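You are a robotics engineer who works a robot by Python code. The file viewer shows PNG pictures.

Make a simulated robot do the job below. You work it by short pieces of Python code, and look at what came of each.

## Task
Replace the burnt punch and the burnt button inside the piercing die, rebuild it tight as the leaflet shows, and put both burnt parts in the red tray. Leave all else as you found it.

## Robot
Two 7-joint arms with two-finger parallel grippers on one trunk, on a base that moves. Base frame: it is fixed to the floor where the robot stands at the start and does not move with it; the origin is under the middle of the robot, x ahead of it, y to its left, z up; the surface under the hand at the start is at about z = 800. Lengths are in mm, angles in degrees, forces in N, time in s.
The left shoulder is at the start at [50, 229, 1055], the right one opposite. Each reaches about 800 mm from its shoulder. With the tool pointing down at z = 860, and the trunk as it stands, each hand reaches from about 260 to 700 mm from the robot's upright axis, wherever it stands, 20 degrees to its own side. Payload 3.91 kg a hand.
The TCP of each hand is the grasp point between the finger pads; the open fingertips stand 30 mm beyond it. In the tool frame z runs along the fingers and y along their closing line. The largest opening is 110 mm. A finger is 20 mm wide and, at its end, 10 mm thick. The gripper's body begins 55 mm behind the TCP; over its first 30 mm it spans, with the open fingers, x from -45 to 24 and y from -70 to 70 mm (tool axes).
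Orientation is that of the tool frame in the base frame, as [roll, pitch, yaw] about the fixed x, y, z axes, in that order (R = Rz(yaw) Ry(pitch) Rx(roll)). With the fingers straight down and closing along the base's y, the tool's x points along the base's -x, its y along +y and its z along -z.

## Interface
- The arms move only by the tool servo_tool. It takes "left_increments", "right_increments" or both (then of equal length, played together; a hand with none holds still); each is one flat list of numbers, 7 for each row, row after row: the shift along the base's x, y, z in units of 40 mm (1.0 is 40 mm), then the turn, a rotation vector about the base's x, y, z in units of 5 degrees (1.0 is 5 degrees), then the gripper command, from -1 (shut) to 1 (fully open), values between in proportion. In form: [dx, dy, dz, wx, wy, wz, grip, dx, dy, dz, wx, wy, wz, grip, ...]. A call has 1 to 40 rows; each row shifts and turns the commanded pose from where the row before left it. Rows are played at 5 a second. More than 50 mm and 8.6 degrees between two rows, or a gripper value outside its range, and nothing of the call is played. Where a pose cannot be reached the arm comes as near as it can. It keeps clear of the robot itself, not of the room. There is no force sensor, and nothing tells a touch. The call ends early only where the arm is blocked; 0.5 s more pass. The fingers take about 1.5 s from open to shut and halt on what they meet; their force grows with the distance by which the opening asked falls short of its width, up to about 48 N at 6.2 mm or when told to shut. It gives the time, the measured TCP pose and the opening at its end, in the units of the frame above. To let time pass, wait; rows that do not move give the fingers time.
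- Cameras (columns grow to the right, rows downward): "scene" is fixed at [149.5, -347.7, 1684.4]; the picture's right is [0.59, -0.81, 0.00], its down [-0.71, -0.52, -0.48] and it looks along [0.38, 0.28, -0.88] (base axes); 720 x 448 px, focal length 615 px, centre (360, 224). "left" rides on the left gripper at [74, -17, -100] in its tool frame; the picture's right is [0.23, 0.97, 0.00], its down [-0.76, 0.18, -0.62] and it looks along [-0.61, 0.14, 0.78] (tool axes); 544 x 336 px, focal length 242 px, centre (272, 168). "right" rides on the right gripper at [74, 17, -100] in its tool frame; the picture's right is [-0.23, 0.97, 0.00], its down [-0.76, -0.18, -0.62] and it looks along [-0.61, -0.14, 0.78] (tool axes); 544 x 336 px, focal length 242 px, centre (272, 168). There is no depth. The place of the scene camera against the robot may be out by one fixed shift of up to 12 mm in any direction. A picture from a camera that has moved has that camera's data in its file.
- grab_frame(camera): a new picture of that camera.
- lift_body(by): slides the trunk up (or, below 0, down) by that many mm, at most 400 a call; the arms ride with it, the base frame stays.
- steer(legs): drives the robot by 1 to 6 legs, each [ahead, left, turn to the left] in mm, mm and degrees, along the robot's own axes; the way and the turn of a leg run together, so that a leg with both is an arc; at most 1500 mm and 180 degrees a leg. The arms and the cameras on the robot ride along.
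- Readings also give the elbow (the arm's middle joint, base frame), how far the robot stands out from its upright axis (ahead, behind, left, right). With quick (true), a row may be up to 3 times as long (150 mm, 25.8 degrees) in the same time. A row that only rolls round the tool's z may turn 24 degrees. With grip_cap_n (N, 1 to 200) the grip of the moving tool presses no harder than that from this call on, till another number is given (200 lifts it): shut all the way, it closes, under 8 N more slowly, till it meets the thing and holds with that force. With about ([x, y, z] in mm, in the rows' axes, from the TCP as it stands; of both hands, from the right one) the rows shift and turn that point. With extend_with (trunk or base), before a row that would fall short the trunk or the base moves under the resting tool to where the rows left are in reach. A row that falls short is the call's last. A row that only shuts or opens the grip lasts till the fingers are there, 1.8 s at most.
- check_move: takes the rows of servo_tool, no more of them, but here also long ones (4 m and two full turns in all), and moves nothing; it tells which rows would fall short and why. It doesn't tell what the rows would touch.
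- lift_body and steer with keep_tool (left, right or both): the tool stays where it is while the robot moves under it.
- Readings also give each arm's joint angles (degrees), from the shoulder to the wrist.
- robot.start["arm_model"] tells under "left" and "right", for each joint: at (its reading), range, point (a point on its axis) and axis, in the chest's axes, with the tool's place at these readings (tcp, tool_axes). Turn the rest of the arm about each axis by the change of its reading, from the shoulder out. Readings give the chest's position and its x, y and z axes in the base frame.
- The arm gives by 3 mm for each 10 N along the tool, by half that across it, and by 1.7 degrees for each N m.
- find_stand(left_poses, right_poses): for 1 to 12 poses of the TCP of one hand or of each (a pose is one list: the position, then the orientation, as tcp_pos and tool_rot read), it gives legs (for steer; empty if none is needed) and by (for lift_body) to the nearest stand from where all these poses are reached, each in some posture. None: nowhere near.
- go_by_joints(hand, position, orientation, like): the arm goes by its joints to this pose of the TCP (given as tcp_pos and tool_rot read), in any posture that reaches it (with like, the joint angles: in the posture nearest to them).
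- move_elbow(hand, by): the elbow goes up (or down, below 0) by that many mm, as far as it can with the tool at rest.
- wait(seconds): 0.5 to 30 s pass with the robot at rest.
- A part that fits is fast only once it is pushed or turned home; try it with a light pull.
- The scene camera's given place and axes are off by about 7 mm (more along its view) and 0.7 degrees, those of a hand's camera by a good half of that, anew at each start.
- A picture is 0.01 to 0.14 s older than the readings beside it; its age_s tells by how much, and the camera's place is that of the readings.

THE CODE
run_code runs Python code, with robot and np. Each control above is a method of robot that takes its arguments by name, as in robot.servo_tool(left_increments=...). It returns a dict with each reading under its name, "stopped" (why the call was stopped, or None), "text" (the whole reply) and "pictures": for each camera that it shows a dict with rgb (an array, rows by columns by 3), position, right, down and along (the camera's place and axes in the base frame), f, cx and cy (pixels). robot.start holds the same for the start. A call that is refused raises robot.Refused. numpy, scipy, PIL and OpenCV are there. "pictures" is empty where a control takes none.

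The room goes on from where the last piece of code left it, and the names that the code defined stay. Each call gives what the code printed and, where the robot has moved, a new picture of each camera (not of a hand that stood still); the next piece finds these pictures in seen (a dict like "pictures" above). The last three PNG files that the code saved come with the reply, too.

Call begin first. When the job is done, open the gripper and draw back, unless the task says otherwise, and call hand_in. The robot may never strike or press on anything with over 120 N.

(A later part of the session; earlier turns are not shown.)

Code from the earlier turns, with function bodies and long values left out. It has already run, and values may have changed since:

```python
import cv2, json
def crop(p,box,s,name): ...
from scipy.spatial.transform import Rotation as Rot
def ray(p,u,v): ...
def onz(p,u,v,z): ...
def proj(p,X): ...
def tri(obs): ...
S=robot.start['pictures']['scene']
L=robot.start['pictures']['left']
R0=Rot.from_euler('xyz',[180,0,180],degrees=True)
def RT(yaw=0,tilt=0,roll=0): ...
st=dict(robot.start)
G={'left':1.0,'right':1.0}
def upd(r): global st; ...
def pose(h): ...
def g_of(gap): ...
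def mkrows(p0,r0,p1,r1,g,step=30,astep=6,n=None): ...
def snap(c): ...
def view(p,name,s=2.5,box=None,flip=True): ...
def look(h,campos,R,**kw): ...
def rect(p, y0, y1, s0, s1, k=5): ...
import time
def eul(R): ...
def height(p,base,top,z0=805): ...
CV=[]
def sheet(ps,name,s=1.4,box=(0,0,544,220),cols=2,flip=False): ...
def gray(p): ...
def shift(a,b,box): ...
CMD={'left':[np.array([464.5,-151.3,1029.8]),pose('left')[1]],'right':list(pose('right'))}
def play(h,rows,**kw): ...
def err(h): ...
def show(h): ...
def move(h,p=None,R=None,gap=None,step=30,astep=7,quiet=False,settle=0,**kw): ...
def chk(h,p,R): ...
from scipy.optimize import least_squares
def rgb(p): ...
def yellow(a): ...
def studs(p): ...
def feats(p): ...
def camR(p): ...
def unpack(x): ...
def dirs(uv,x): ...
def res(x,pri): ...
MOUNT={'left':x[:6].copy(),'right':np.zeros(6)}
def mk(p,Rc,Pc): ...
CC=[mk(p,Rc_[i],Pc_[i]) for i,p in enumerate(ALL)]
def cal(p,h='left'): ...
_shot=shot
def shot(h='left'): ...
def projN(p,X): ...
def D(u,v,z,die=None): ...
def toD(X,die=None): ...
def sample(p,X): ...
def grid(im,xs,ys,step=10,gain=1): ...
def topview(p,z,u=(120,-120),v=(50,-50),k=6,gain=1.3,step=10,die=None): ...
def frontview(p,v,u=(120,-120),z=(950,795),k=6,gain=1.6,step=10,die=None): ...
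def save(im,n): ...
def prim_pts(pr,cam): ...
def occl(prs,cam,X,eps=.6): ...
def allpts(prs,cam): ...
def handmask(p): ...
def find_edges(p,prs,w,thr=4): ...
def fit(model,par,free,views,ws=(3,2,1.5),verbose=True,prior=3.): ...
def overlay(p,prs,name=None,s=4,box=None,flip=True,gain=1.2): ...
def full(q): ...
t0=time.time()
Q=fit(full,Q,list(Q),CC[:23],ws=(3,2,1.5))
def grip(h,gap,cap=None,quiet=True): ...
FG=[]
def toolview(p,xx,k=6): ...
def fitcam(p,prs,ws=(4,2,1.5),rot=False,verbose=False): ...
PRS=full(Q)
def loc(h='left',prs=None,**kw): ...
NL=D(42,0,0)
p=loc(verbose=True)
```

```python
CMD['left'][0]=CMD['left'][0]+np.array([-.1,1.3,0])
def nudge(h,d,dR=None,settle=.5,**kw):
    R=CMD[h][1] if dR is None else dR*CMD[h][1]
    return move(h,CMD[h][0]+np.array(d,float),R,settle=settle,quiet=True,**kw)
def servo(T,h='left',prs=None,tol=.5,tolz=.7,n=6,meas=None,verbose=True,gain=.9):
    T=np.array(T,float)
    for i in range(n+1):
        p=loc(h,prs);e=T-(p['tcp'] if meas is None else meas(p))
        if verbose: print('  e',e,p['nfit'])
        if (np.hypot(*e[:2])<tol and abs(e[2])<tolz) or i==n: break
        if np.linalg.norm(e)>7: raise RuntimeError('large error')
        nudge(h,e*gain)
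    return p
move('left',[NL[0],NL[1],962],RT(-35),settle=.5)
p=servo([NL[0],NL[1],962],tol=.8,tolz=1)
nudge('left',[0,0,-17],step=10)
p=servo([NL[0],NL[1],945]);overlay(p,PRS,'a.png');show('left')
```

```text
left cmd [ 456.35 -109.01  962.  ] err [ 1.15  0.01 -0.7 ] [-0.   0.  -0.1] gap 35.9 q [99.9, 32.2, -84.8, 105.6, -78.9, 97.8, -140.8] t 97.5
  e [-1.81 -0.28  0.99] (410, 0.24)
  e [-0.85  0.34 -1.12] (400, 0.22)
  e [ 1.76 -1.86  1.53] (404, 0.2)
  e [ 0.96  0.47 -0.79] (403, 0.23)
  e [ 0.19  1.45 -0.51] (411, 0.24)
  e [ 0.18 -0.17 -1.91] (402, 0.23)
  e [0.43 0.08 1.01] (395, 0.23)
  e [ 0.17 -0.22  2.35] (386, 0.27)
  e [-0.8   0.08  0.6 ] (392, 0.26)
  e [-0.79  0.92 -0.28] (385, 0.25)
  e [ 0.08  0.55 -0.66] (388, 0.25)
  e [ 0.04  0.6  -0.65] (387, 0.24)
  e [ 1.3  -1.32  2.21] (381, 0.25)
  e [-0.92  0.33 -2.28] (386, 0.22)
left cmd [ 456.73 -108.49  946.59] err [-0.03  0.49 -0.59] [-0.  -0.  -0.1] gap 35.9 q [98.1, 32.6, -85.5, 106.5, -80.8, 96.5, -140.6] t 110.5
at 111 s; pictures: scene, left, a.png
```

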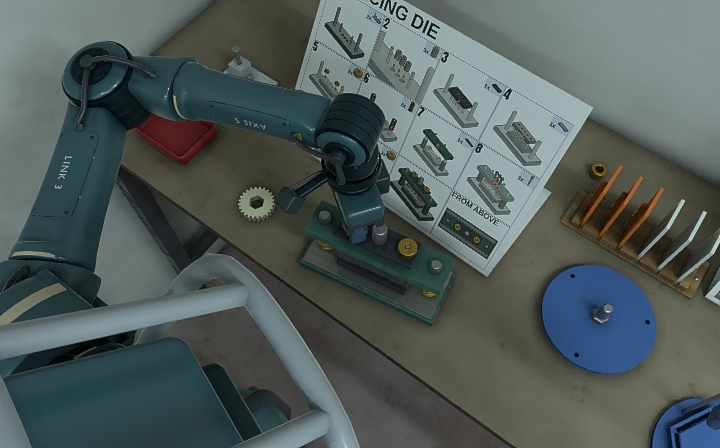

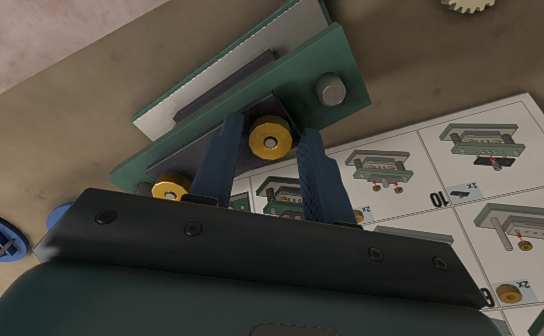

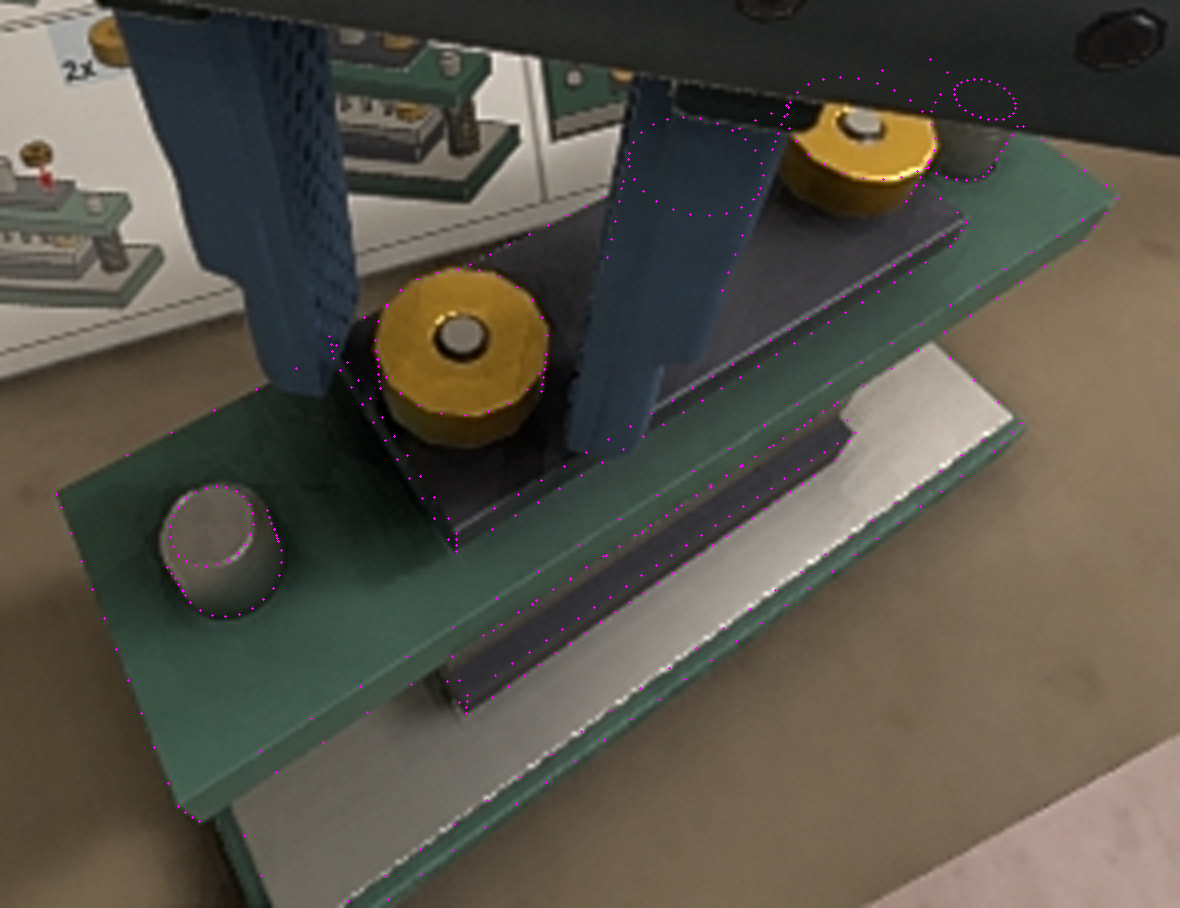

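```python
move('left',[NL[0],NL[1],975],RT(-35),settle=.5)
def rep(tag):
    p=loc();print(tag,'cam',p['tcp']-CMD['left'][0],'read',err('left')[0],st['left_joint angles'],st['chest position'],st['t'])
rep('start')
for i in range(3):
    upd(robot.wait(seconds=1));rep('wait')
for i in range(8):
    nudge('left',[.4,0,0]);rep('+x')
for i in range(3):
    upd(robot.wait(seconds=1));rep('wait')
for i in range(3):
    play('left',[[0,0,0,0,0,0,G['left']]]*5);rep('zero')
```

```text
left cmd [ 456.35 -109.01  975.  ] err [-1.05  0.61  0.  ] [-0.  -0.  -0.1] gap 35.9 q [100.7, 32.1, -83.4, 105.2, -77.8, 99.4, -140.8] t 111.7
start cam [-0.34  0.1  -1.14] read [-1.05  0.61  0.  ] [100.7, 32.1, -83.4, 105.2, -77.8, 99.4, -140.8] [41.8, -207.8, 1059.1] 111.7
wait cam [-0.33  0.15 -1.28] read [-0.95  0.71 -0.1 ] [100.7, 32.2, -83.4, 105.2, -77.8, 99.3, -140.8] [41.8, -207.8, 1059.1] 112.7
wait cam [-0.3   0.11 -1.29] read [-0.95  0.71 -0.1 ] [100.7, 32.2, -83.4, 105.2, -77.8, 99.3, -140.8] [41.8, -207.8, 1059.1] 113.7
wait cam [-0.39  0.   -1.3 ] read [-1.05  0.61 -0.1 ] [100.7, 32.2, -83.4, 105.2, -77.8, 99.3, -140.8] [41.8, -207.8, 1059.1] 114.7
+x cam [ 2.29  0.47 -0.48] read [0.75 0.61 0.6 ] [100.7, 32.0, -83.4, 105.0, -77.9, 99.3, -140.8] [41.8, -207.8, 1059.1] 115.6
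+x cam [ 0.09 -0.75  1.13] read [0.85 0.51 0.2 ] [100.6, 32.0, -83.4, 104.8, -77.9, 99.4, -141.0] [41.8, -207.8, 1059.1] 116.5
+x cam [-0.19 -0.69  1.08] read [0.45 0.51 0.2 ] [100.7, 32.0, -83.4, 104.8, -77.9, 99.4, -141.0] [41.8, -207.8, 1059.1] 117.3
+x cam [-0.85  0.48 -3.06] read [-0.65 -0.29 -1.3 ] [100.6, 31.8, -83.4, 104.6, -78.0, 99.4, -141.0] [41.8, -207.8, 1059.1] 118.2
+x cam [ 0.97  0.47 -0.97] read [0.55 0.11 0.  ] [100.6, 31.9, -83.5, 104.5, -78.0, 99.4, -141.2] [41.8, -207.8, 1059.1] 119.1
+x cam [ 0.58  0.44 -1.05] read [0.15 0.11 0.  ] [100.6, 31.9, -83.5, 104.5, -78.0, 99.4, -141.2] [41.8, -207.8, 1059.1] 119.9
+x cam [-0.02  0.55  0.42] read [-0.15  0.51 -0.6 ] [100.6, 31.8, -83.4, 104.3, -78.0, 99.4, -141.3] [41.7, -207.8, 1059.1] 121.1
+x cam [-0.31  0.49  0.55] read [-0.55  0.51 -0.5 ] [100.6, 31.8, -83.4, 104.3, -78.0, 99.4, -141.3] [41.8, -207.8, 1059.1] 121.8
wait cam [-0.42  0.57  0.44] read [-0.55  0.51 -0.6 ] [100.6, 31.8, -83.4, 104.3, -78.0, 99.4, -141.3] [41.8, -207.8, 1059.1] 122.8
wait cam [-0.38  0.56  0.42] read [-0.55  0.51 -0.6 ] [100.6, 31.8, -83.4, 104.3, -78.0, 99.4, -141.3] [41.8, -207.8, 1059.1] 123.8
wait cam [-0.37  0.47  0.51] read [-0.55  0.51 -0.5 ] [100.6, 31.8, -83.4, 104.3, -78.0, 99.4, -141.3] [41.8, -207.8, 1059.1] 124.8
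zero cam [-0.35  0.56  0.53] read [-0.55  0.51 -0.5 ] [100.6, 31.8, -83.4, 104.3, -78.0, 99.4, -141.3] [41.8, -207.8, 1059.1] 125.9
zero cam [-0.38  0.56  0.43] read [-0.55  0.51 -0.6 ] [100.6, 31.8, -83.4, 104.3, -78.0, 99.4, -141.3] [41.8, -207.8, 1059.1] 127.0
zero cam [-0.37  0.57  0.52] read [-0.55  0.51 -0.5 ] [100.6, 31.8, -83.4, 104.3, -78.0, 99.4, -141.3] [41.8, -207.8, 1059.1] 128.1
at 128 s; pictures: scene, left
```

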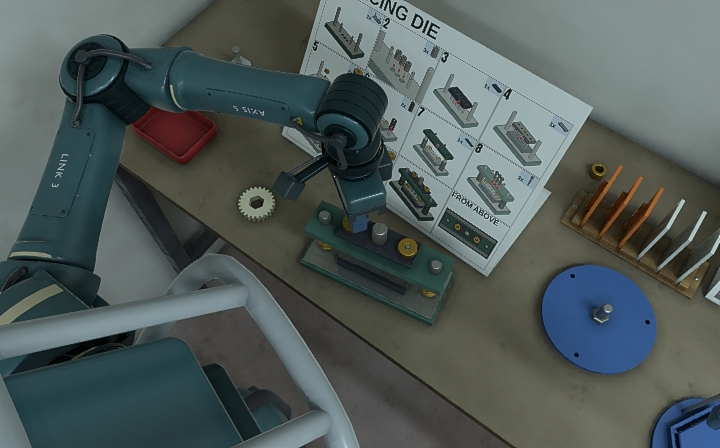

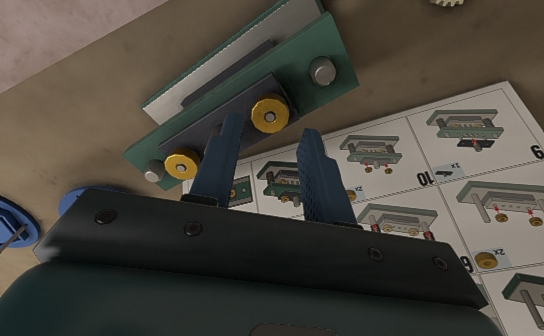

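```python
offs=np.array([p['R'].inv().apply(np.array(p['position'])-p['tcp']) for p in CV]);print(offs.mean(0),offs.std(0))
Ms=Rot.from_matrix(np.array([p['R'].as_matrix().T@camR(p) for p in CV]));Mm=Ms.mean();print(Mm.as_matrix().round(4).tolist(),(Ms*Mm.inv()).as_rotvec(degrees=True).std(0))
for p,c in list(zip(CV,CC))[9:]:
    f=fitcam(dict(c,tcp=p['tcp']),PRS)
    t_fit=f['position']-Rot.from_matrix(camR(f)).apply(MOUNT['left'][:3])-p['R'].apply(offs.mean(0))
    t_pic=np.array(p['position'])-p['R'].apply(offs.mean(0))
    print('true-cmd',t_fit-p['cmd'][0]-[-.1,1.3,0],'pic-true',t_pic-t_fit,'read-true',p['tcp']-t_fit)
```

```text
[  73.84  -17.27 -100.76] [1.23 0.86 0.96]
[[0.2272, -0.7614, -0.6071], [0.9739, 0.1775, 0.1418], [-0.0002, -0.6235, 0.7819]] [0.07 0.06 0.09]
true-cmd [ 1.48  0.71 -1.9 ] pic-true [-0.   -1.09  0.4 ] read-true [ 0.52 -0.11 -0.1 ]
true-cmd [ 1.02 -0.66 -0.76] pic-true [-0.33  0.02 -0.77] read-true [0.88 0.26 1.56]
true-cmd [-0.09 -1.38  0.74] pic-true [0.13 0.28 1.31] read-true [-1.41 -0.02 -0.04]
true-cmd [-1.43 -1.32  0.21] pic-true [0.51 0.18 0.97] read-true [ 0.23 -0.28 -0.51]
true-cmd [-0.38 -0.47  0.13] pic-true [-0.47 -0.28 -0.15] read-true [ 0.98 -0.13  1.37]
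true-cmd [-0.44 -0.72 -0.1 ] pic-true [ 1.18 -0.16  0.61] read-true [-0.96  1.02 -0.2 ]
true-cmd [-0.07 -0.34 -0.29] pic-true [-0.47 -0.12  1.1 ] read-true [-1.23  0.94 -0.01]
true-cmd [-1.7  -0.98 -0.98] pic-true [ 0.74 -0.16  0.84] read-true [ 0.    0.48 -1.22]
true-cmd [-0.6  -0.23  0.4 ] pic-true [ 1.29  0.25 -0.53] read-true [0.8  0.03 0.3 ]
true-cmd [ 0.81 -0.25 -0.4 ] pic-true [-0.42 -0.02 -0.33] read-true [-0.71  0.45  0.9 ]
true-cmd [-0.49  0.08  0.26] pic-true [-0.1  -0.37 -1.66] read-true [-0.51  0.42 -1.16]
true-cmd [-4.03 -1.16  0.42] pic-true [ 3.99  0.49 -1.18] read-true [ 4.23  1.86 -0.62]
true-cmd [ 0.32 -0.15 -0.86] pic-true [-0.61  0.58  1.65] read-true [0.08 0.95 0.26]
true-cmd [ 0.12 -0.57  0.64] pic-true [ 0.45  0.04 -1.2 ] read-true [-0.52  1.27 -0.34]
at 128 s; pictures: none, as the robot has not moved
```

```python
NOMR={'left':Mm.as_matrix()};NOMT={'left':np.array([74,-17.2,-100.3])}
pr_=robot.start['pictures']['right'];NOMR['right']=Rot.from_euler('xyz',robot.start['right_tool_rot'],degrees=True).as_matrix().T@camR(pr_)
NOMR['right']=np.diag([1,-1,1])@NOMR['left']@np.diag([-1,1,1]);NOMT['right']=np.array([74,17.2,-100.3])
def place(p,tcp,R):
    h=p['hand'];m=MOUNT[h];M=R.as_matrix()@NOMR[h]
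    q=mk(p,M@Rot.from_rotvec(m[3:],degrees=True).as_matrix(),tcp+R.apply(NOMT[h])+M@m[:3]);q['tcp']=tcp;q['R']=R;return q
def shot(h='left',free=False):
    p=_shot(h);Rp=Rot.from_matrix(camR(p)@NOMR[h].T)
    R=Rot.concatenate([Rp,p['R']]).mean()
    ts=[p['tcp'],np.array(p['position'])-R.apply(NOMT[h])]+([CMD[h][0]] if free else [])
    p['cmd']=(CMD[h][0].copy(),CMD[h][1]);p['read']=p['tcp'];p['t']=st['t']
    return place(p,np.mean(ts,0),R)
move('left',[NL[0],NL[1],962],RT(-35),settle=.5)
p=servo([NL[0],NL[1],962],tol=.8,tolz=1,gain=.7)
nudge('left',[0,0,-17],step=10)
p=servo([NL[0],NL[1],945],gain=.7);show('left')
```

```text
left cmd [ 456.35 -109.01  962.  ] err [ 0.55  0.51 -0.2 ] [-0.  -0.  -0.1] gap 35.9 q [99.3, 32.4, -84.1, 106.0, -79.3, 98.2, -140.5] t 129.2
  e [-0.48  0.01  0.38] (395, 0.23)
  e [-0.99 -0.04  0.24] (383, 0.25)
  e [-1.07 -0.06  0.15] (385, 0.24)
  e [-0.14  0.61 -0.04] (386, 0.25)
  e [-0.16  0.61  0.01] (392, 0.25)
  e [ 0.37 -0.28 -0.85] (390, 0.25)
  e [ 0.23 -0.16  0.16] (388, 0.25)
left cmd [ 454.96 -108.42  944.65] err [-0.16  0.22  0.85] [-0.  -0.  -0.1] gap 35.9 q [97.5, 32.7, -85.1, 106.9, -81.2, 96.7, -140.2] t 134.8
at 135 s; pictures: scene, left
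```

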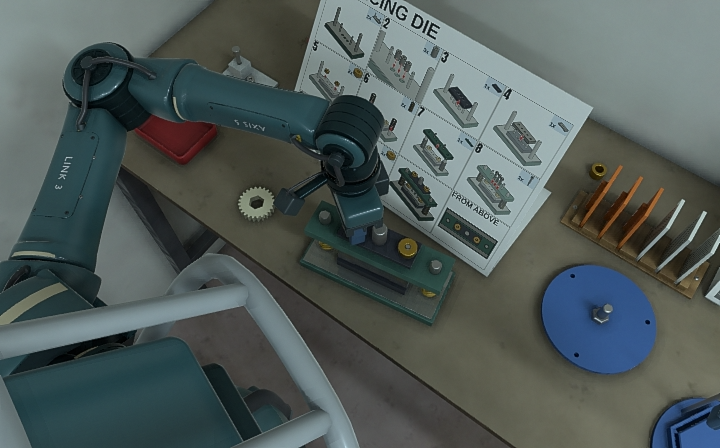

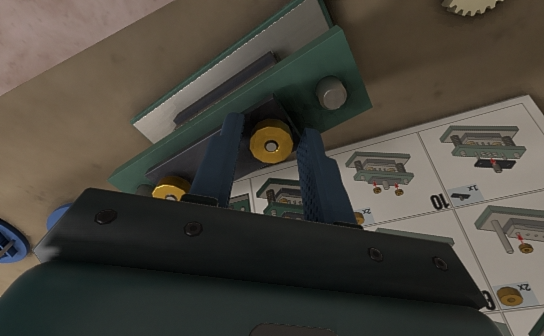

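```python
move('left',[NL[0]-.4,NL[1]+.2,944.7],RT(-35),settle=.5,quiet=True)
S0=snap('scene')
print(grip('left',0));show('left')
pa=loc(verbose=True);print(pa['tcp']-NL)
move('left',R=RT(-5),astep=3,settle=.5)
pb=loc(verbose=True,rot=True);print(pb['tcp']-NL)
S1=snap('scene')
def side(ims,name):
    h=max(i.shape[0] for i in ims);save(np.hstack([np.pad(i,((0,h-i.shape[0]),(0,0),(0,0))) for i in ims]),name)
def zoom(p,box,s,flip=False,gain=1.):
    a=cv2.resize(rgb(p)[box[1]:box[3],box[0]:box[2]],None,fx=s,fy=s,interpolation=cv2.INTER_CUBIC);a=np.clip(a*float(gain),0,255).astype(np.uint8)
    return a[::-1,::-1].copy() if flip else a
side([zoom(pa,(220,90,325,190),7,True),zoom(pb,(220,90,325,190),7,True)],'a.png')
print('base shift px',shift(S0,S1,(300,255,445,330)))
```

```text
24.6
left cmd [ 455.95 -108.81  944.7 ] err [ 0.35 -0.79  0.4 ] [ 0.2   0.11 -0.1 ] gap 24.6 q [97.6, 32.6, -85.1, 106.8, -81.2, 96.8, -140.3] t 136.2
fitcam [ 0.66  0.27 -0.46 -0.01 -0.01 -0.  ] (395, 0.25)
[  0.49  -0.34 944.79]
left cmd [ 455.95 -108.81  944.7 ] err [ 0.35 -0.69  0.5 ] [ 0.11  0.09 -0.3 ] gap 24.6 q [99.7, 32.7, -87.1, 106.7, -79.7, 95.4, -110.9] t 139.0
fitcam [ 0.55  1.    0.02 -0.13 -0.07 -0.05] (459, 0.25)
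[  0.6    0.08 944.76]
base shift px [-0.   -0.03]
at 139 s; pictures: scene, left, a.png
```

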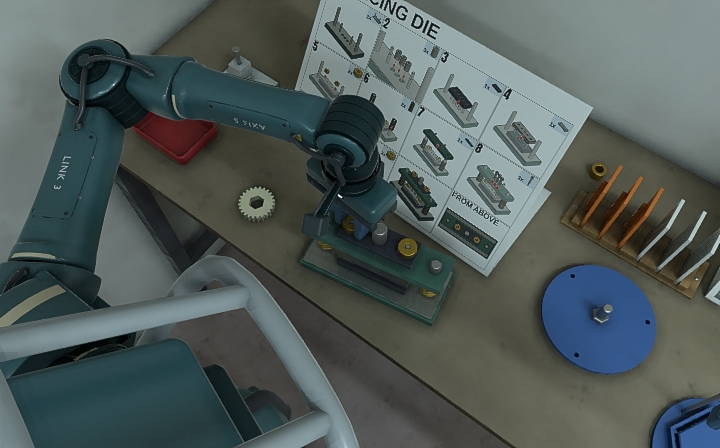

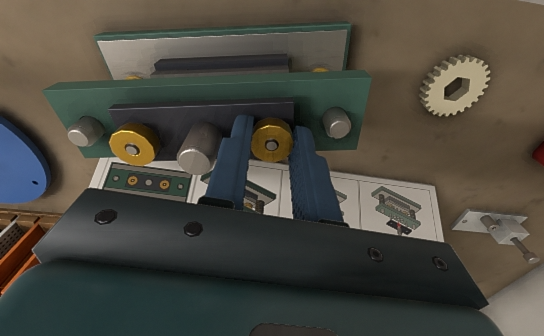

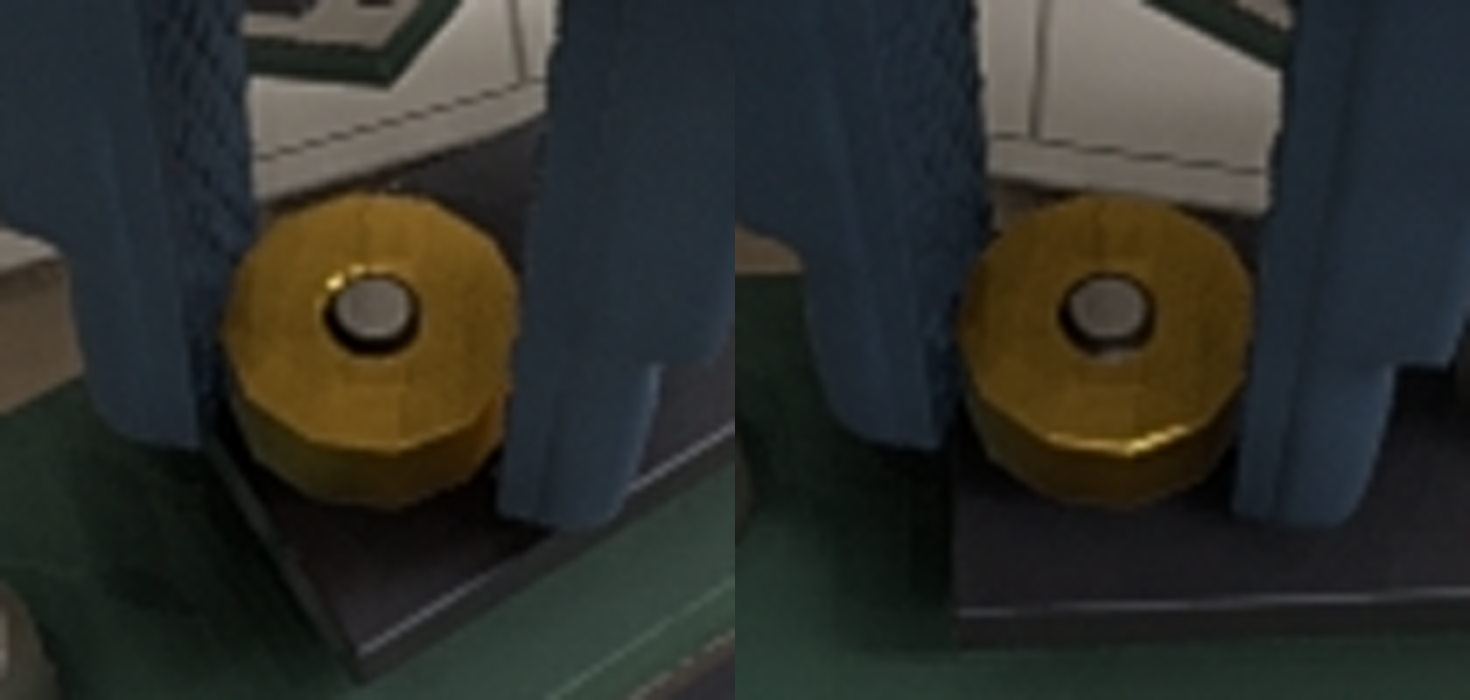

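```python
def nutmodel(q): return [('cyl',(q['x'],q['y'],0),(0,0,12.8,q['z']-11,q['z']),'t')]
def nutz(p,xy,z0): return fit(nutmodel,dict(x=xy[0],y=xy[1],z=z0),['z'],[p],ws=(3,1.5),verbose=False)['z']
def noNut(prs,which):
    return [pr for pr in prs if not(pr[0]=='cyl' and abs(pr[2][2]-Q['rn'])<.01 and (round(pr[2][0]),pr[2][4]>900) in which)]
PRS=noNut(full(Q),[(42,True)])
print(nutz(pa,NL,927),nutz(pb,NL,927))
zs=927;ims=[]
for yw in (40,100,160):
    move('left',R=RT(yw),astep=6,settle=.5)
    p=loc();zs=nutz(p,NL,zs);print(yw,p['tcp']-NL,p['nfit'],'nut z',zs);ims.append(zoom(p,(220,90,325,190),5,True))
side(ims,'a.png')
```

```text
926.8612857342376 926.8723909380285
left cmd [ 455.95 -108.81  944.7 ] err [ 0.25 -0.59  0.7 ] [-0.08 -0.06  0.  ] gap 24.6 q [102.4, 32.8, -90.1, 106.7, -78.1, 93.3, -66.0] t 141.5
40 [  0.42   0.44 945.02] (242, 0.22) nut z 926.9626144135286
left cmd [ 455.95 -108.81  944.7 ] err [ 0.05 -0.59  0.9 ] [-0.12  0.08  0.2 ] gap 24.6 q [105.5, 32.7, -93.8, 106.8, -76.2, 90.6, -6.4] t 144.5
100 [ -0.13   0.79 944.96] (151, 0.26) nut z 927.1912237542
left cmd [ 455.95 -108.81  944.7 ] err [-0.15  0.51 -0.5 ] [-0.09  0.03  0.3 ] gap 24.6 q [108.9, 32.3, -98.0, 106.6, -74.1, 87.7, 53.0] t 147.3
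160 [ -0.13   0.35 945.21] (382, 0.36) nut z 927.160416450973
at 147 s; pictures: scene, left, a.png
```

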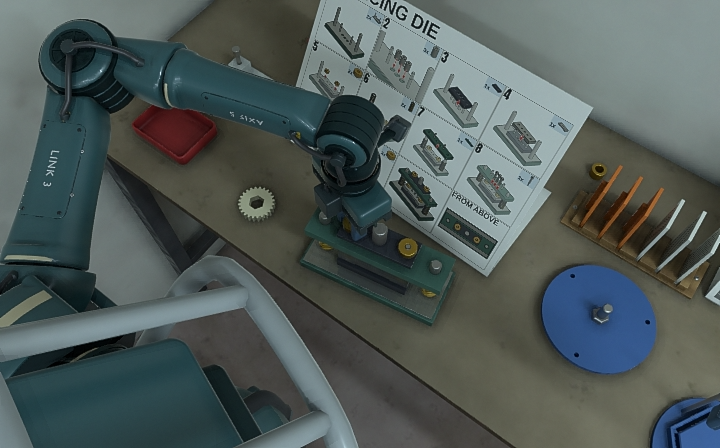

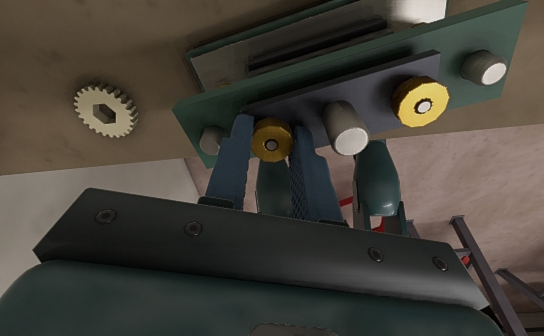

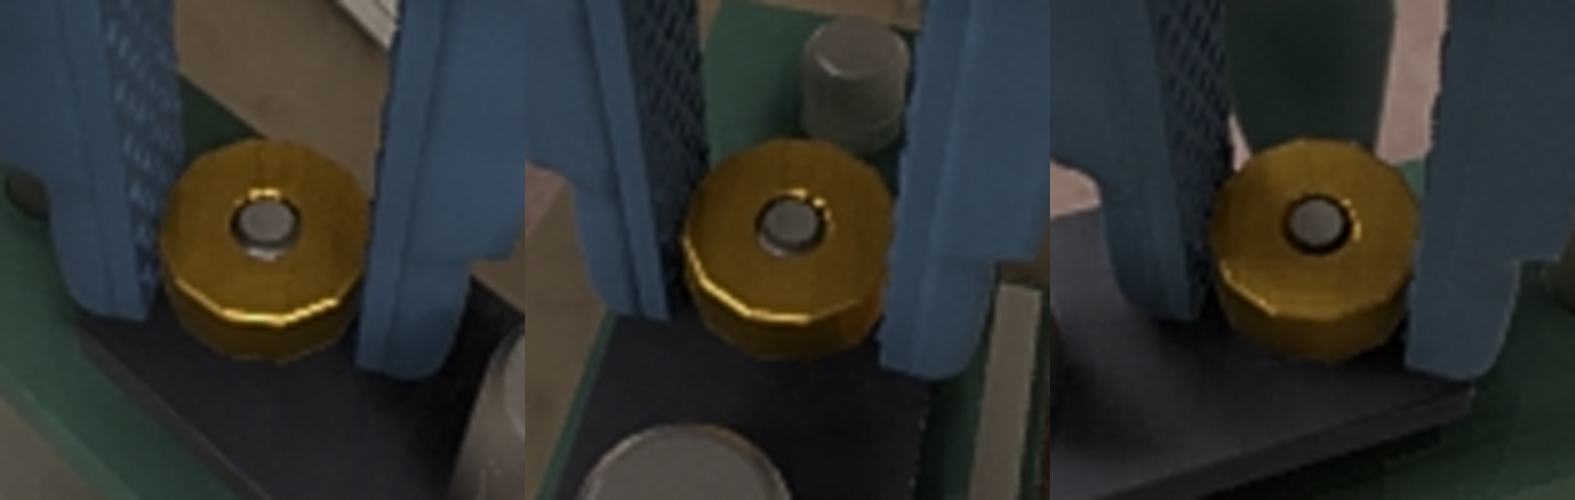

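```python
def turn(h,deg,dz=0,rate=8,settle=.5,**kw):
    n=int(np.ceil(abs(deg)/rate));r=play(h,[[0,0,dz/n/40,0,0,deg/n/5,G[h]]]*n,**kw)
    if r.get('bad'): raise RuntimeError('turn fell short')
    if settle: upd(robot.wait(seconds=settle))
turn('left',85,1.2);show('left')
grip('left',34);upd(robot.wait(seconds=.5))
p=loc();print(p['tcp']-NL,p['nfit'],nutz(p,NL,928))
turn('left',-235,0,rate=8.5);show('left')
p=loc();print(p['tcp']-NL,p['nfit'],nutz(p,NL,928));overlay(p,PRS,'a.png')
```

```text
left cmd [ 455.95 -108.81  945.9 ] err [ 0.15  0.41 -1.4 ] [0.04 0.09 0.  ] gap 24.6 q [115.7, 31.0, -106.2, 106.5, -69.4, 82.0, 135.8] t 150.3
[  0.22  -0.46 945.58] (230, 0.25) 927.0301114646279
left cmd [ 455.95 -108.81  945.9 ] err [-0.15 -1.09 -1.  ] [-0.03  0.2   0.1 ] gap 33.7 q [100.1, 32.6, -88.0, 106.6, -79.5, 94.7, -95.6] t 157.8
[  0.93  -0.46 945.39] (432, 0.27) 927.8764577581672
at 158 s; pictures: scene, left, a.png
```

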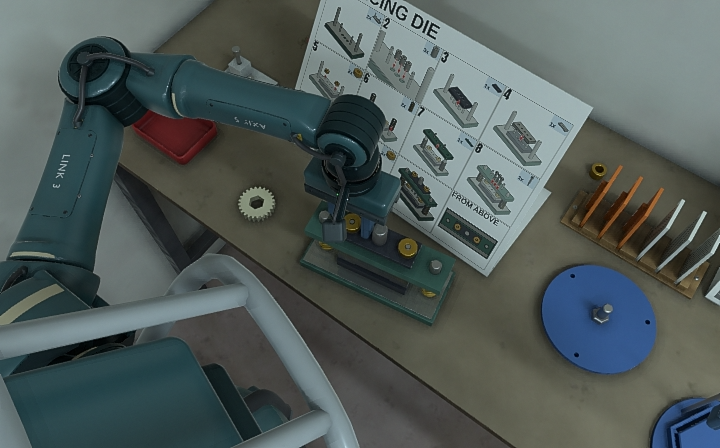

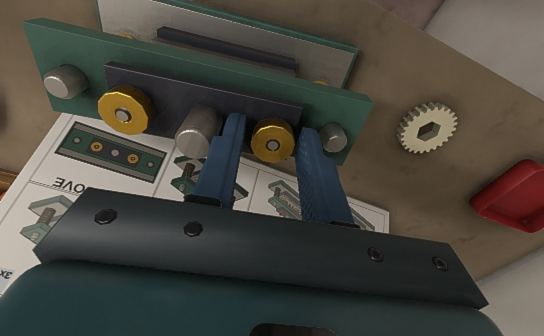

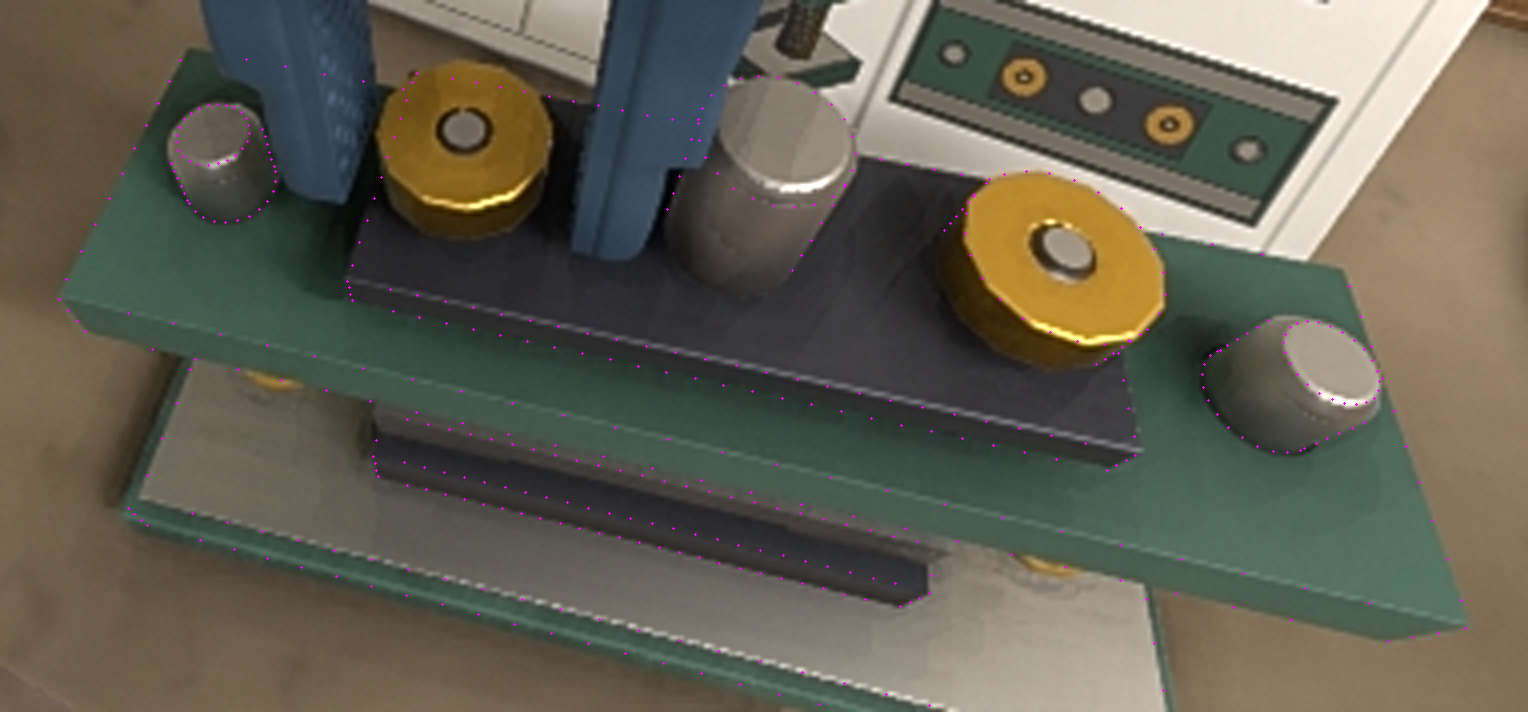

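```python
def yaw_of(h):
    xx=CMD[h][1].apply([-1,0,0]);a=np.degrees(np.arctan2(xx[1],xx[0]));return a if a>-75 else a+360
def setyaw(h,yw,rate=8.5,dz=0,settle=.5): 
    d=yw-yaw_of(h)
    if abs(d)>1e-6: turn(h,d,dz,rate,settle)
def unstroke(xy,zn,y0=-35,y1=245,pull=2.5,opn=34):
    setyaw('left',y0,settle=0)
    move('left',[xy[0]-.3,xy[1]+.2,zn+17.8],quiet=True,settle=.5)
    p=loc();z0=nutz(p,xy,zn);e0=p['tcp']-xy
    g=grip('left',0)
    setyaw('left',y1,8,dz=1.25*(y1-y0)/360)
    p=loc();z1=nutz(p,xy,z0+1)
    nudge('left',[0,0,pull]);p2=loc();z2=nutz(p2,xy,z1+1)
    print('start',e0,'gap',g,'nut',round(z0,2),round(z1,2),'pull',round(z2-z1,2),'tcp',round(p2['tcp'][2]-p['tcp'][2],2),p2['nfit'])
    free=z2-z1>1.6
    if not free:
        nudge('left',[0,0,-pull],settle=0);grip('left',opn)
    return free,z0+1.25*(y1-y0)/360,p2
zn=927.9
for k in range(3):
    free,zn,p=unstroke(NL,zn)
    if free: break
overlay(p,PRS,'a.png')
```

```text
start [  1.07  -0.64 945.72] gap 23.2 nut 927.88 928.2 pull 0.03 tcp 0.15 (234, 0.2)
start [  0.66  -0.3  944.89] gap 24.3 nut 929.0 928.93 pull 0.04 tcp 0.12 (219, 0.24)
start [  0.97  -0.22 945.68] gap 23.9 nut 929.96 930.07 pull 0.12 tcp 0.14 (228, 0.22)
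at 207 s; pictures: scene, left, a.png
```

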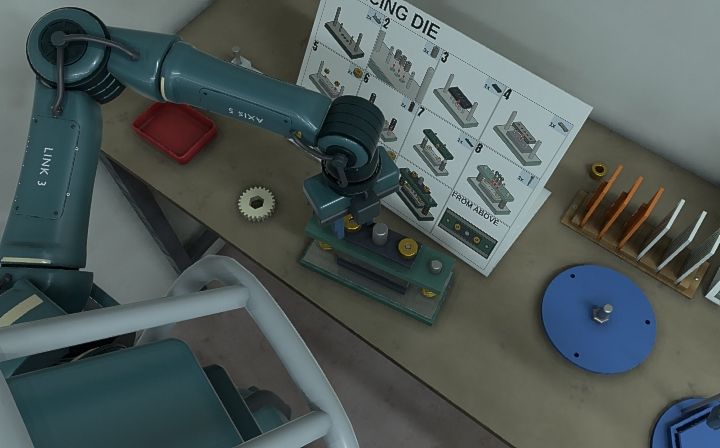

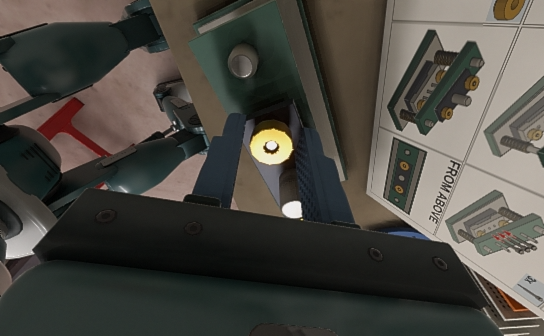

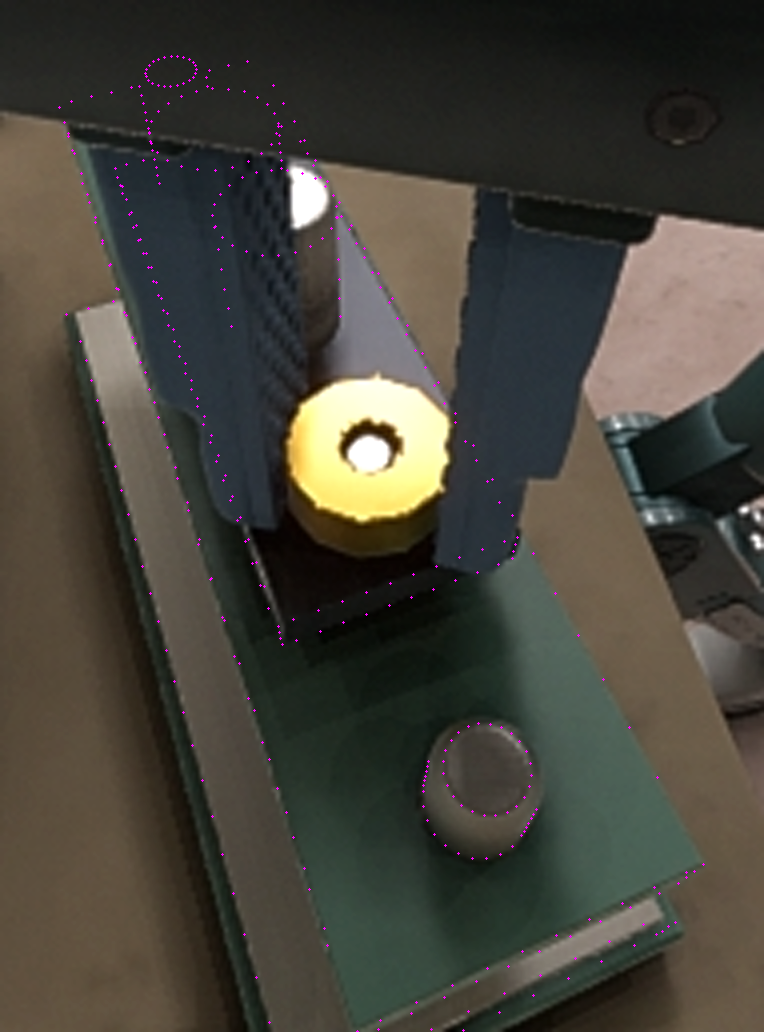

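```python
t0=time.time();nst=4
for k in range(6):
    free,zn,p=unstroke(NL,zn);nst+=1
    if free: break
print(free,zn,nst,time.time()-t0)
overlay(p,PRS,'a.png')
```

```text
start [  0.38   0.31 945.31] gap 23.9 nut 930.62 931.04 pull 0.01 tcp 0.04 (223, 0.22)
start [ -0.03  -1.16 945.58] gap 23.9 nut 931.74 931.14 pull 2.05 tcp 1.83 (228, 0.24)
True 932.7142359355073 6 102.77983903884888
at 243 s; pictures: scene, left, a.png
```

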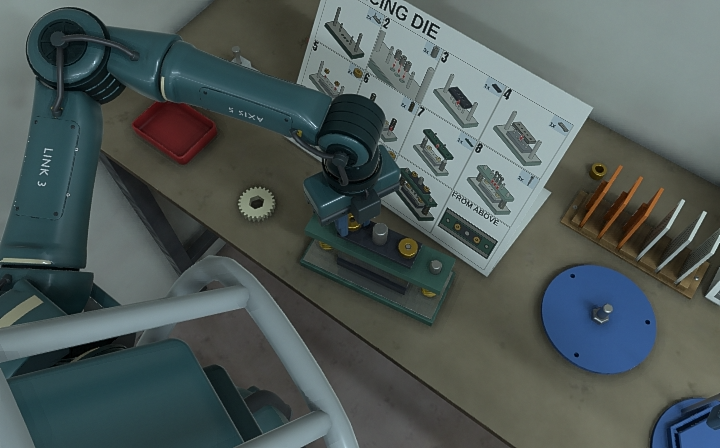

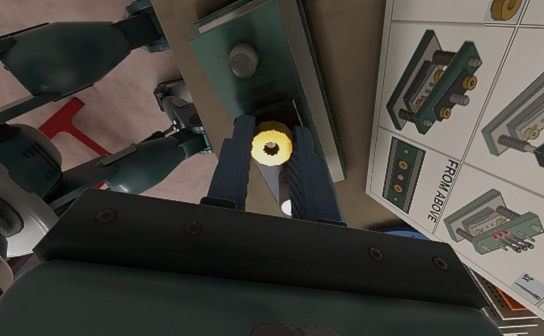

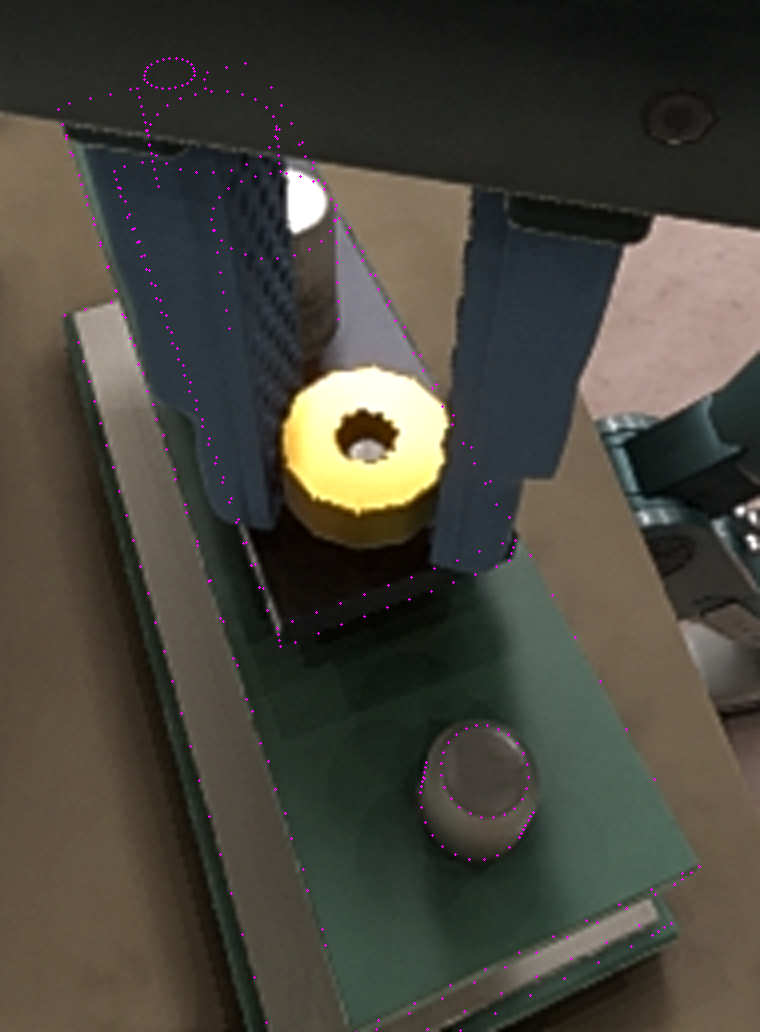

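```python
show('left')
nudge('left',[0,0,4],step=2);p=loc();print(p['tcp']-NL,p['nfit']);show('left')
nudge('left',[0,0,12],step=3);p=loc();print(p['tcp']-NL,p['nfit']);show('left')
overlay(p,PRS,'a.png')
```

```text
left cmd [ 456.05 -108.81  952.86] err [ 0.45 -1.49 -4.86] [0.22 0.01 0.6 ] gap 23.1 q [115.1, 31.0, -105.0, 106.3, -69.9, 83.1, 136.6] t 243.0
[  0.15  -1.13 950.79] (234, 0.25)
left cmd [ 456.05 -108.81  956.86] err [ 0.55 -1.69 -5.76] [ 0.18 -0.08  0.6 ] gap 23.1 q [115.4, 31.1, -104.7, 106.2, -69.6, 83.4, 136.5] t 244.2
[  0.41  -0.97 963.23] (253, 0.22)
left cmd [ 456.05 -108.81  968.86] err [ 0.25 -1.19 -5.56] [ 0.18 -0.08  0.6 ] gap 23.1 q [116.4, 31.0, -103.8, 105.5, -68.3, 84.8, 136.1] t 245.9
at 246 s; pictures: scene, left, a.png
```

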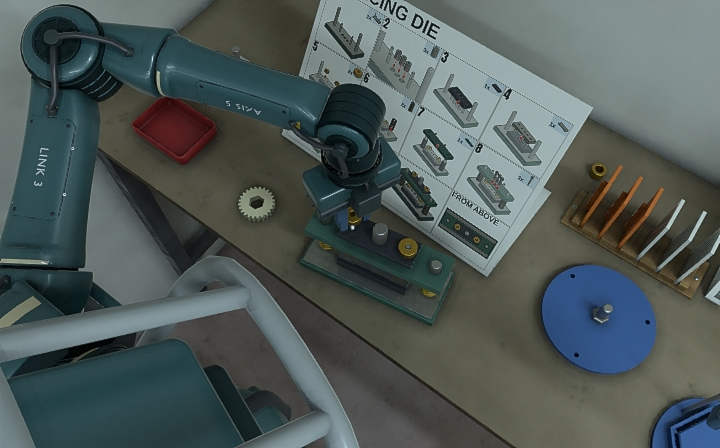

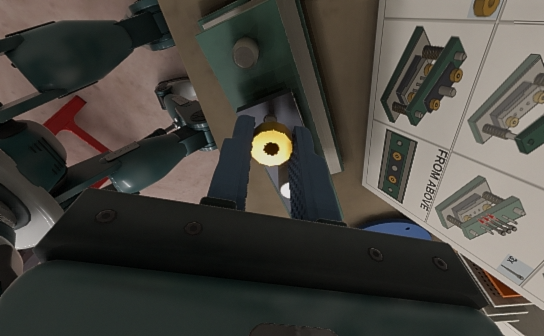

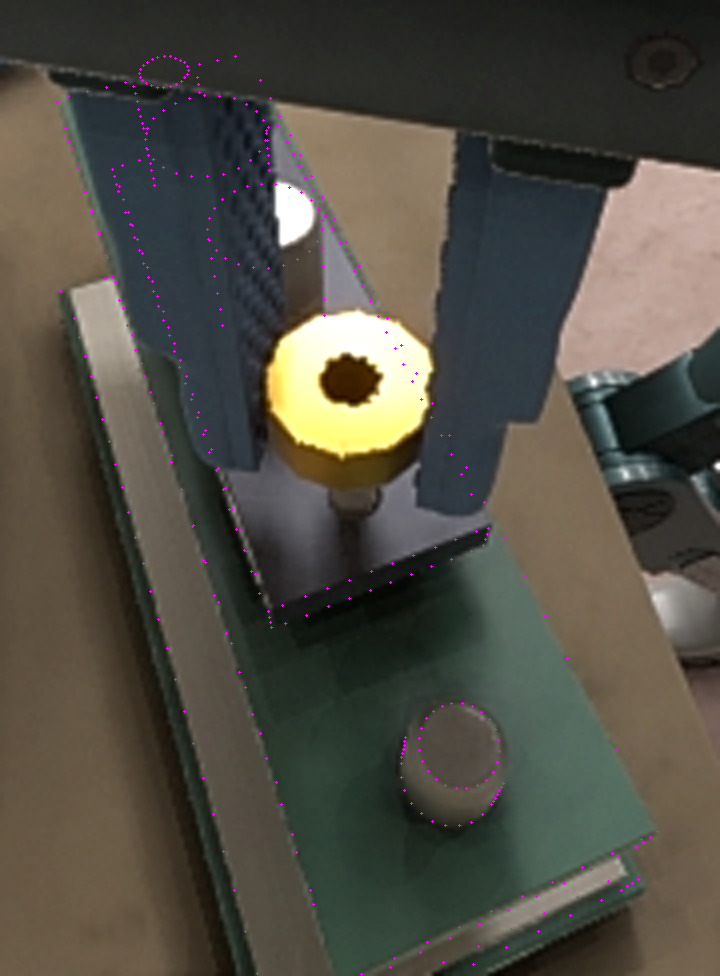

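```python
def resync(h,p=None):
    if p is None: p=shot(h)
    CMD[h][0]=p['tcp'].copy();CMD[h][1]=p['R']
resync('left',p)
nudge('left',[0,0,35],step=10)
setyaw('left',100)
move('left',R=RT(100),settle=.5)
def tableview(p,z=800.6,xs=(700,330),ys=(420,-480),k=1.6,step=50,gain=1.2):
    X=np.linspace(*xs,int(abs(xs[1]-xs[0])*k)+1);Y=np.linspace(*ys,int(abs(ys[1]-ys[0])*k)+1)
    W=np.stack(np.broadcast_arrays(X[:,None],Y[None,:],z),-1)
    return grid(sample(p,W),Y,X,step,gain)
# calibrate scene camera on the die
Sx=dict(S);Sx['tcp']=np.zeros(3);Sx['R']=R0;Sx['hand']='scene'
pts=[(D(42,0,927),(352,221.7)),(D(-42,0,927),(408,246.7)),(D(0,0,941),(380,228.5)),(D(85,0,912),(325,216)),(D(-85,0,912),(435.5,265.5))]
for X,uv in pts: print(proj(S,X)-uv)
save(np.vstack([tableview(cal(L)),tableview(CC[6])]),'a.png')
```

```text
left cmd [ 456.76 -109.97  998.23] err [0.84 0.77 0.57] [-0.08 -0.12  0.5 ] gap 23.1 q [106.5, 31.7, -85.8, 103.2, -73.3, 99.0, -6.5] t 252.8
[-0.1  15.74]
[-0.65 15.17]
[-0.38 16.47]
[-0.06 14.33]
[-0.05 13.73]
at 253 s; pictures: scene, left, a.png
```

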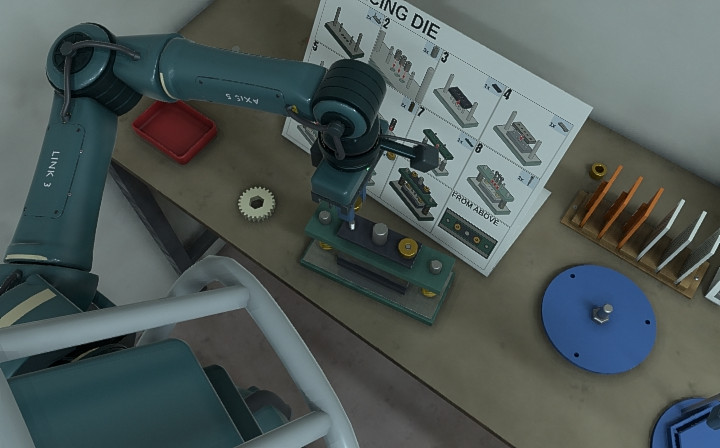

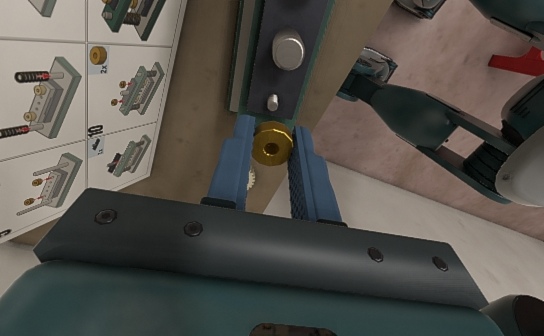

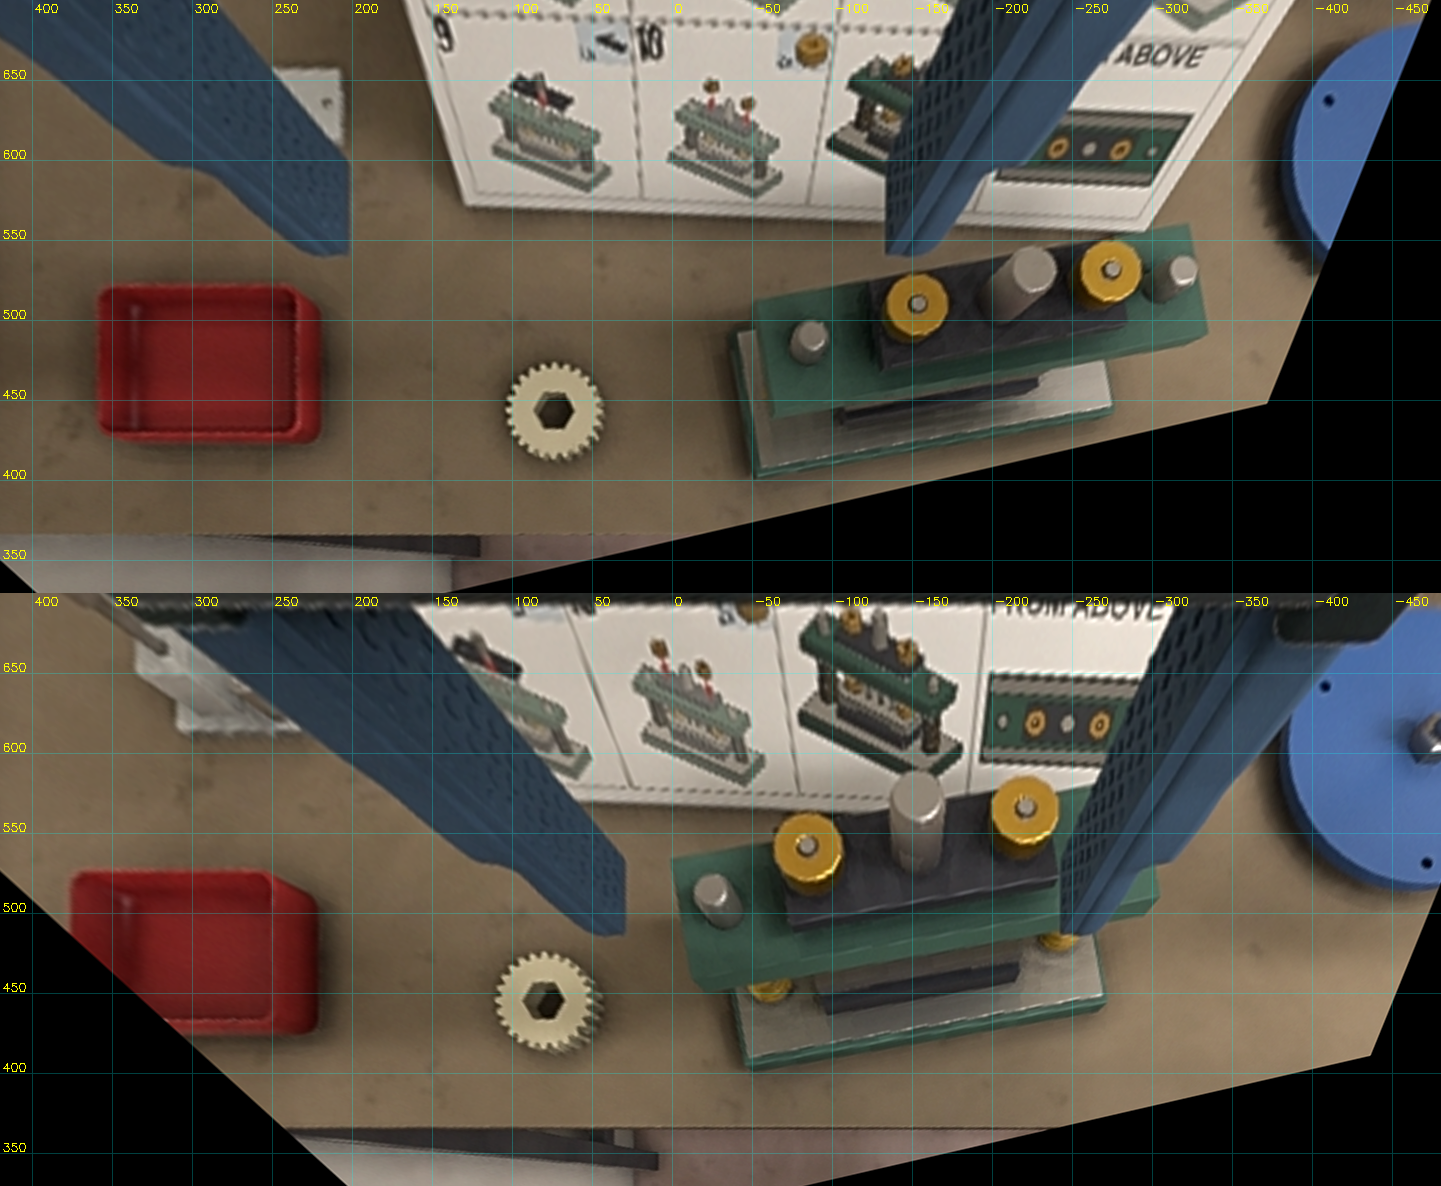

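```python
r=upd(robot.steer(legs=[[45,40,0]]));print(r['text'])
upd(robot.wait(seconds=1))
resync('left');resync('right')
move('left',[540,200,990],RT(30),settle=.5)
p=shot(free=True);SP=[p]
chk('left',[645,285,880],RT(30))
view(p,'a.png')
```

```text
t: 254.2
left_tcp_pos: [500.3, -68.2, 997.5]
left_tool_rot: [-179.8, -0.1, -79.4]
left_finger_gap: 23.1
left_joint angles: [106.4, 31.7, -85.8, 103.2, -73.4, 98.9, -6.5]
left_elbow: [395.5, 209.5, 1131.3]
right_tcp_pos: [472.8, -574.0, 1110.6]
right_tool_rot: [-180.0, -0.1, -179.7]
right_finger_gap: 109.8
right_joint angles: [145.9, 66.7, -116.0, 92.1, -67.7, 115.1, -154.6]
right_elbow: [221.4, -676.2, 1167.1]
trunk travel left (down, up): [-276.0, 227.0]
robot x, y, heading: [86.3, -169.7, 0.5]
stands out: [475.0, 295.0, 433.0, 571.0]
chest position: [85.6, -168.3, 1054.0]
chest axes: [[1.0, 0.0057, 0.0001], [-0.0057, 1.0, 0.0002], [-0.0001, -0.0002, 1.0]]
left cmd [540. 200. 990.] err [1.6 0.8 0.1] [-0.1   0.17  0.1 ] gap 23.1 q [100.5, 63.2, -81.4, 93.1, -84.0, 107.8, -119.0] t 258.4
every row is in reach
at 258 s; pictures: scene, right, left, a.png
```

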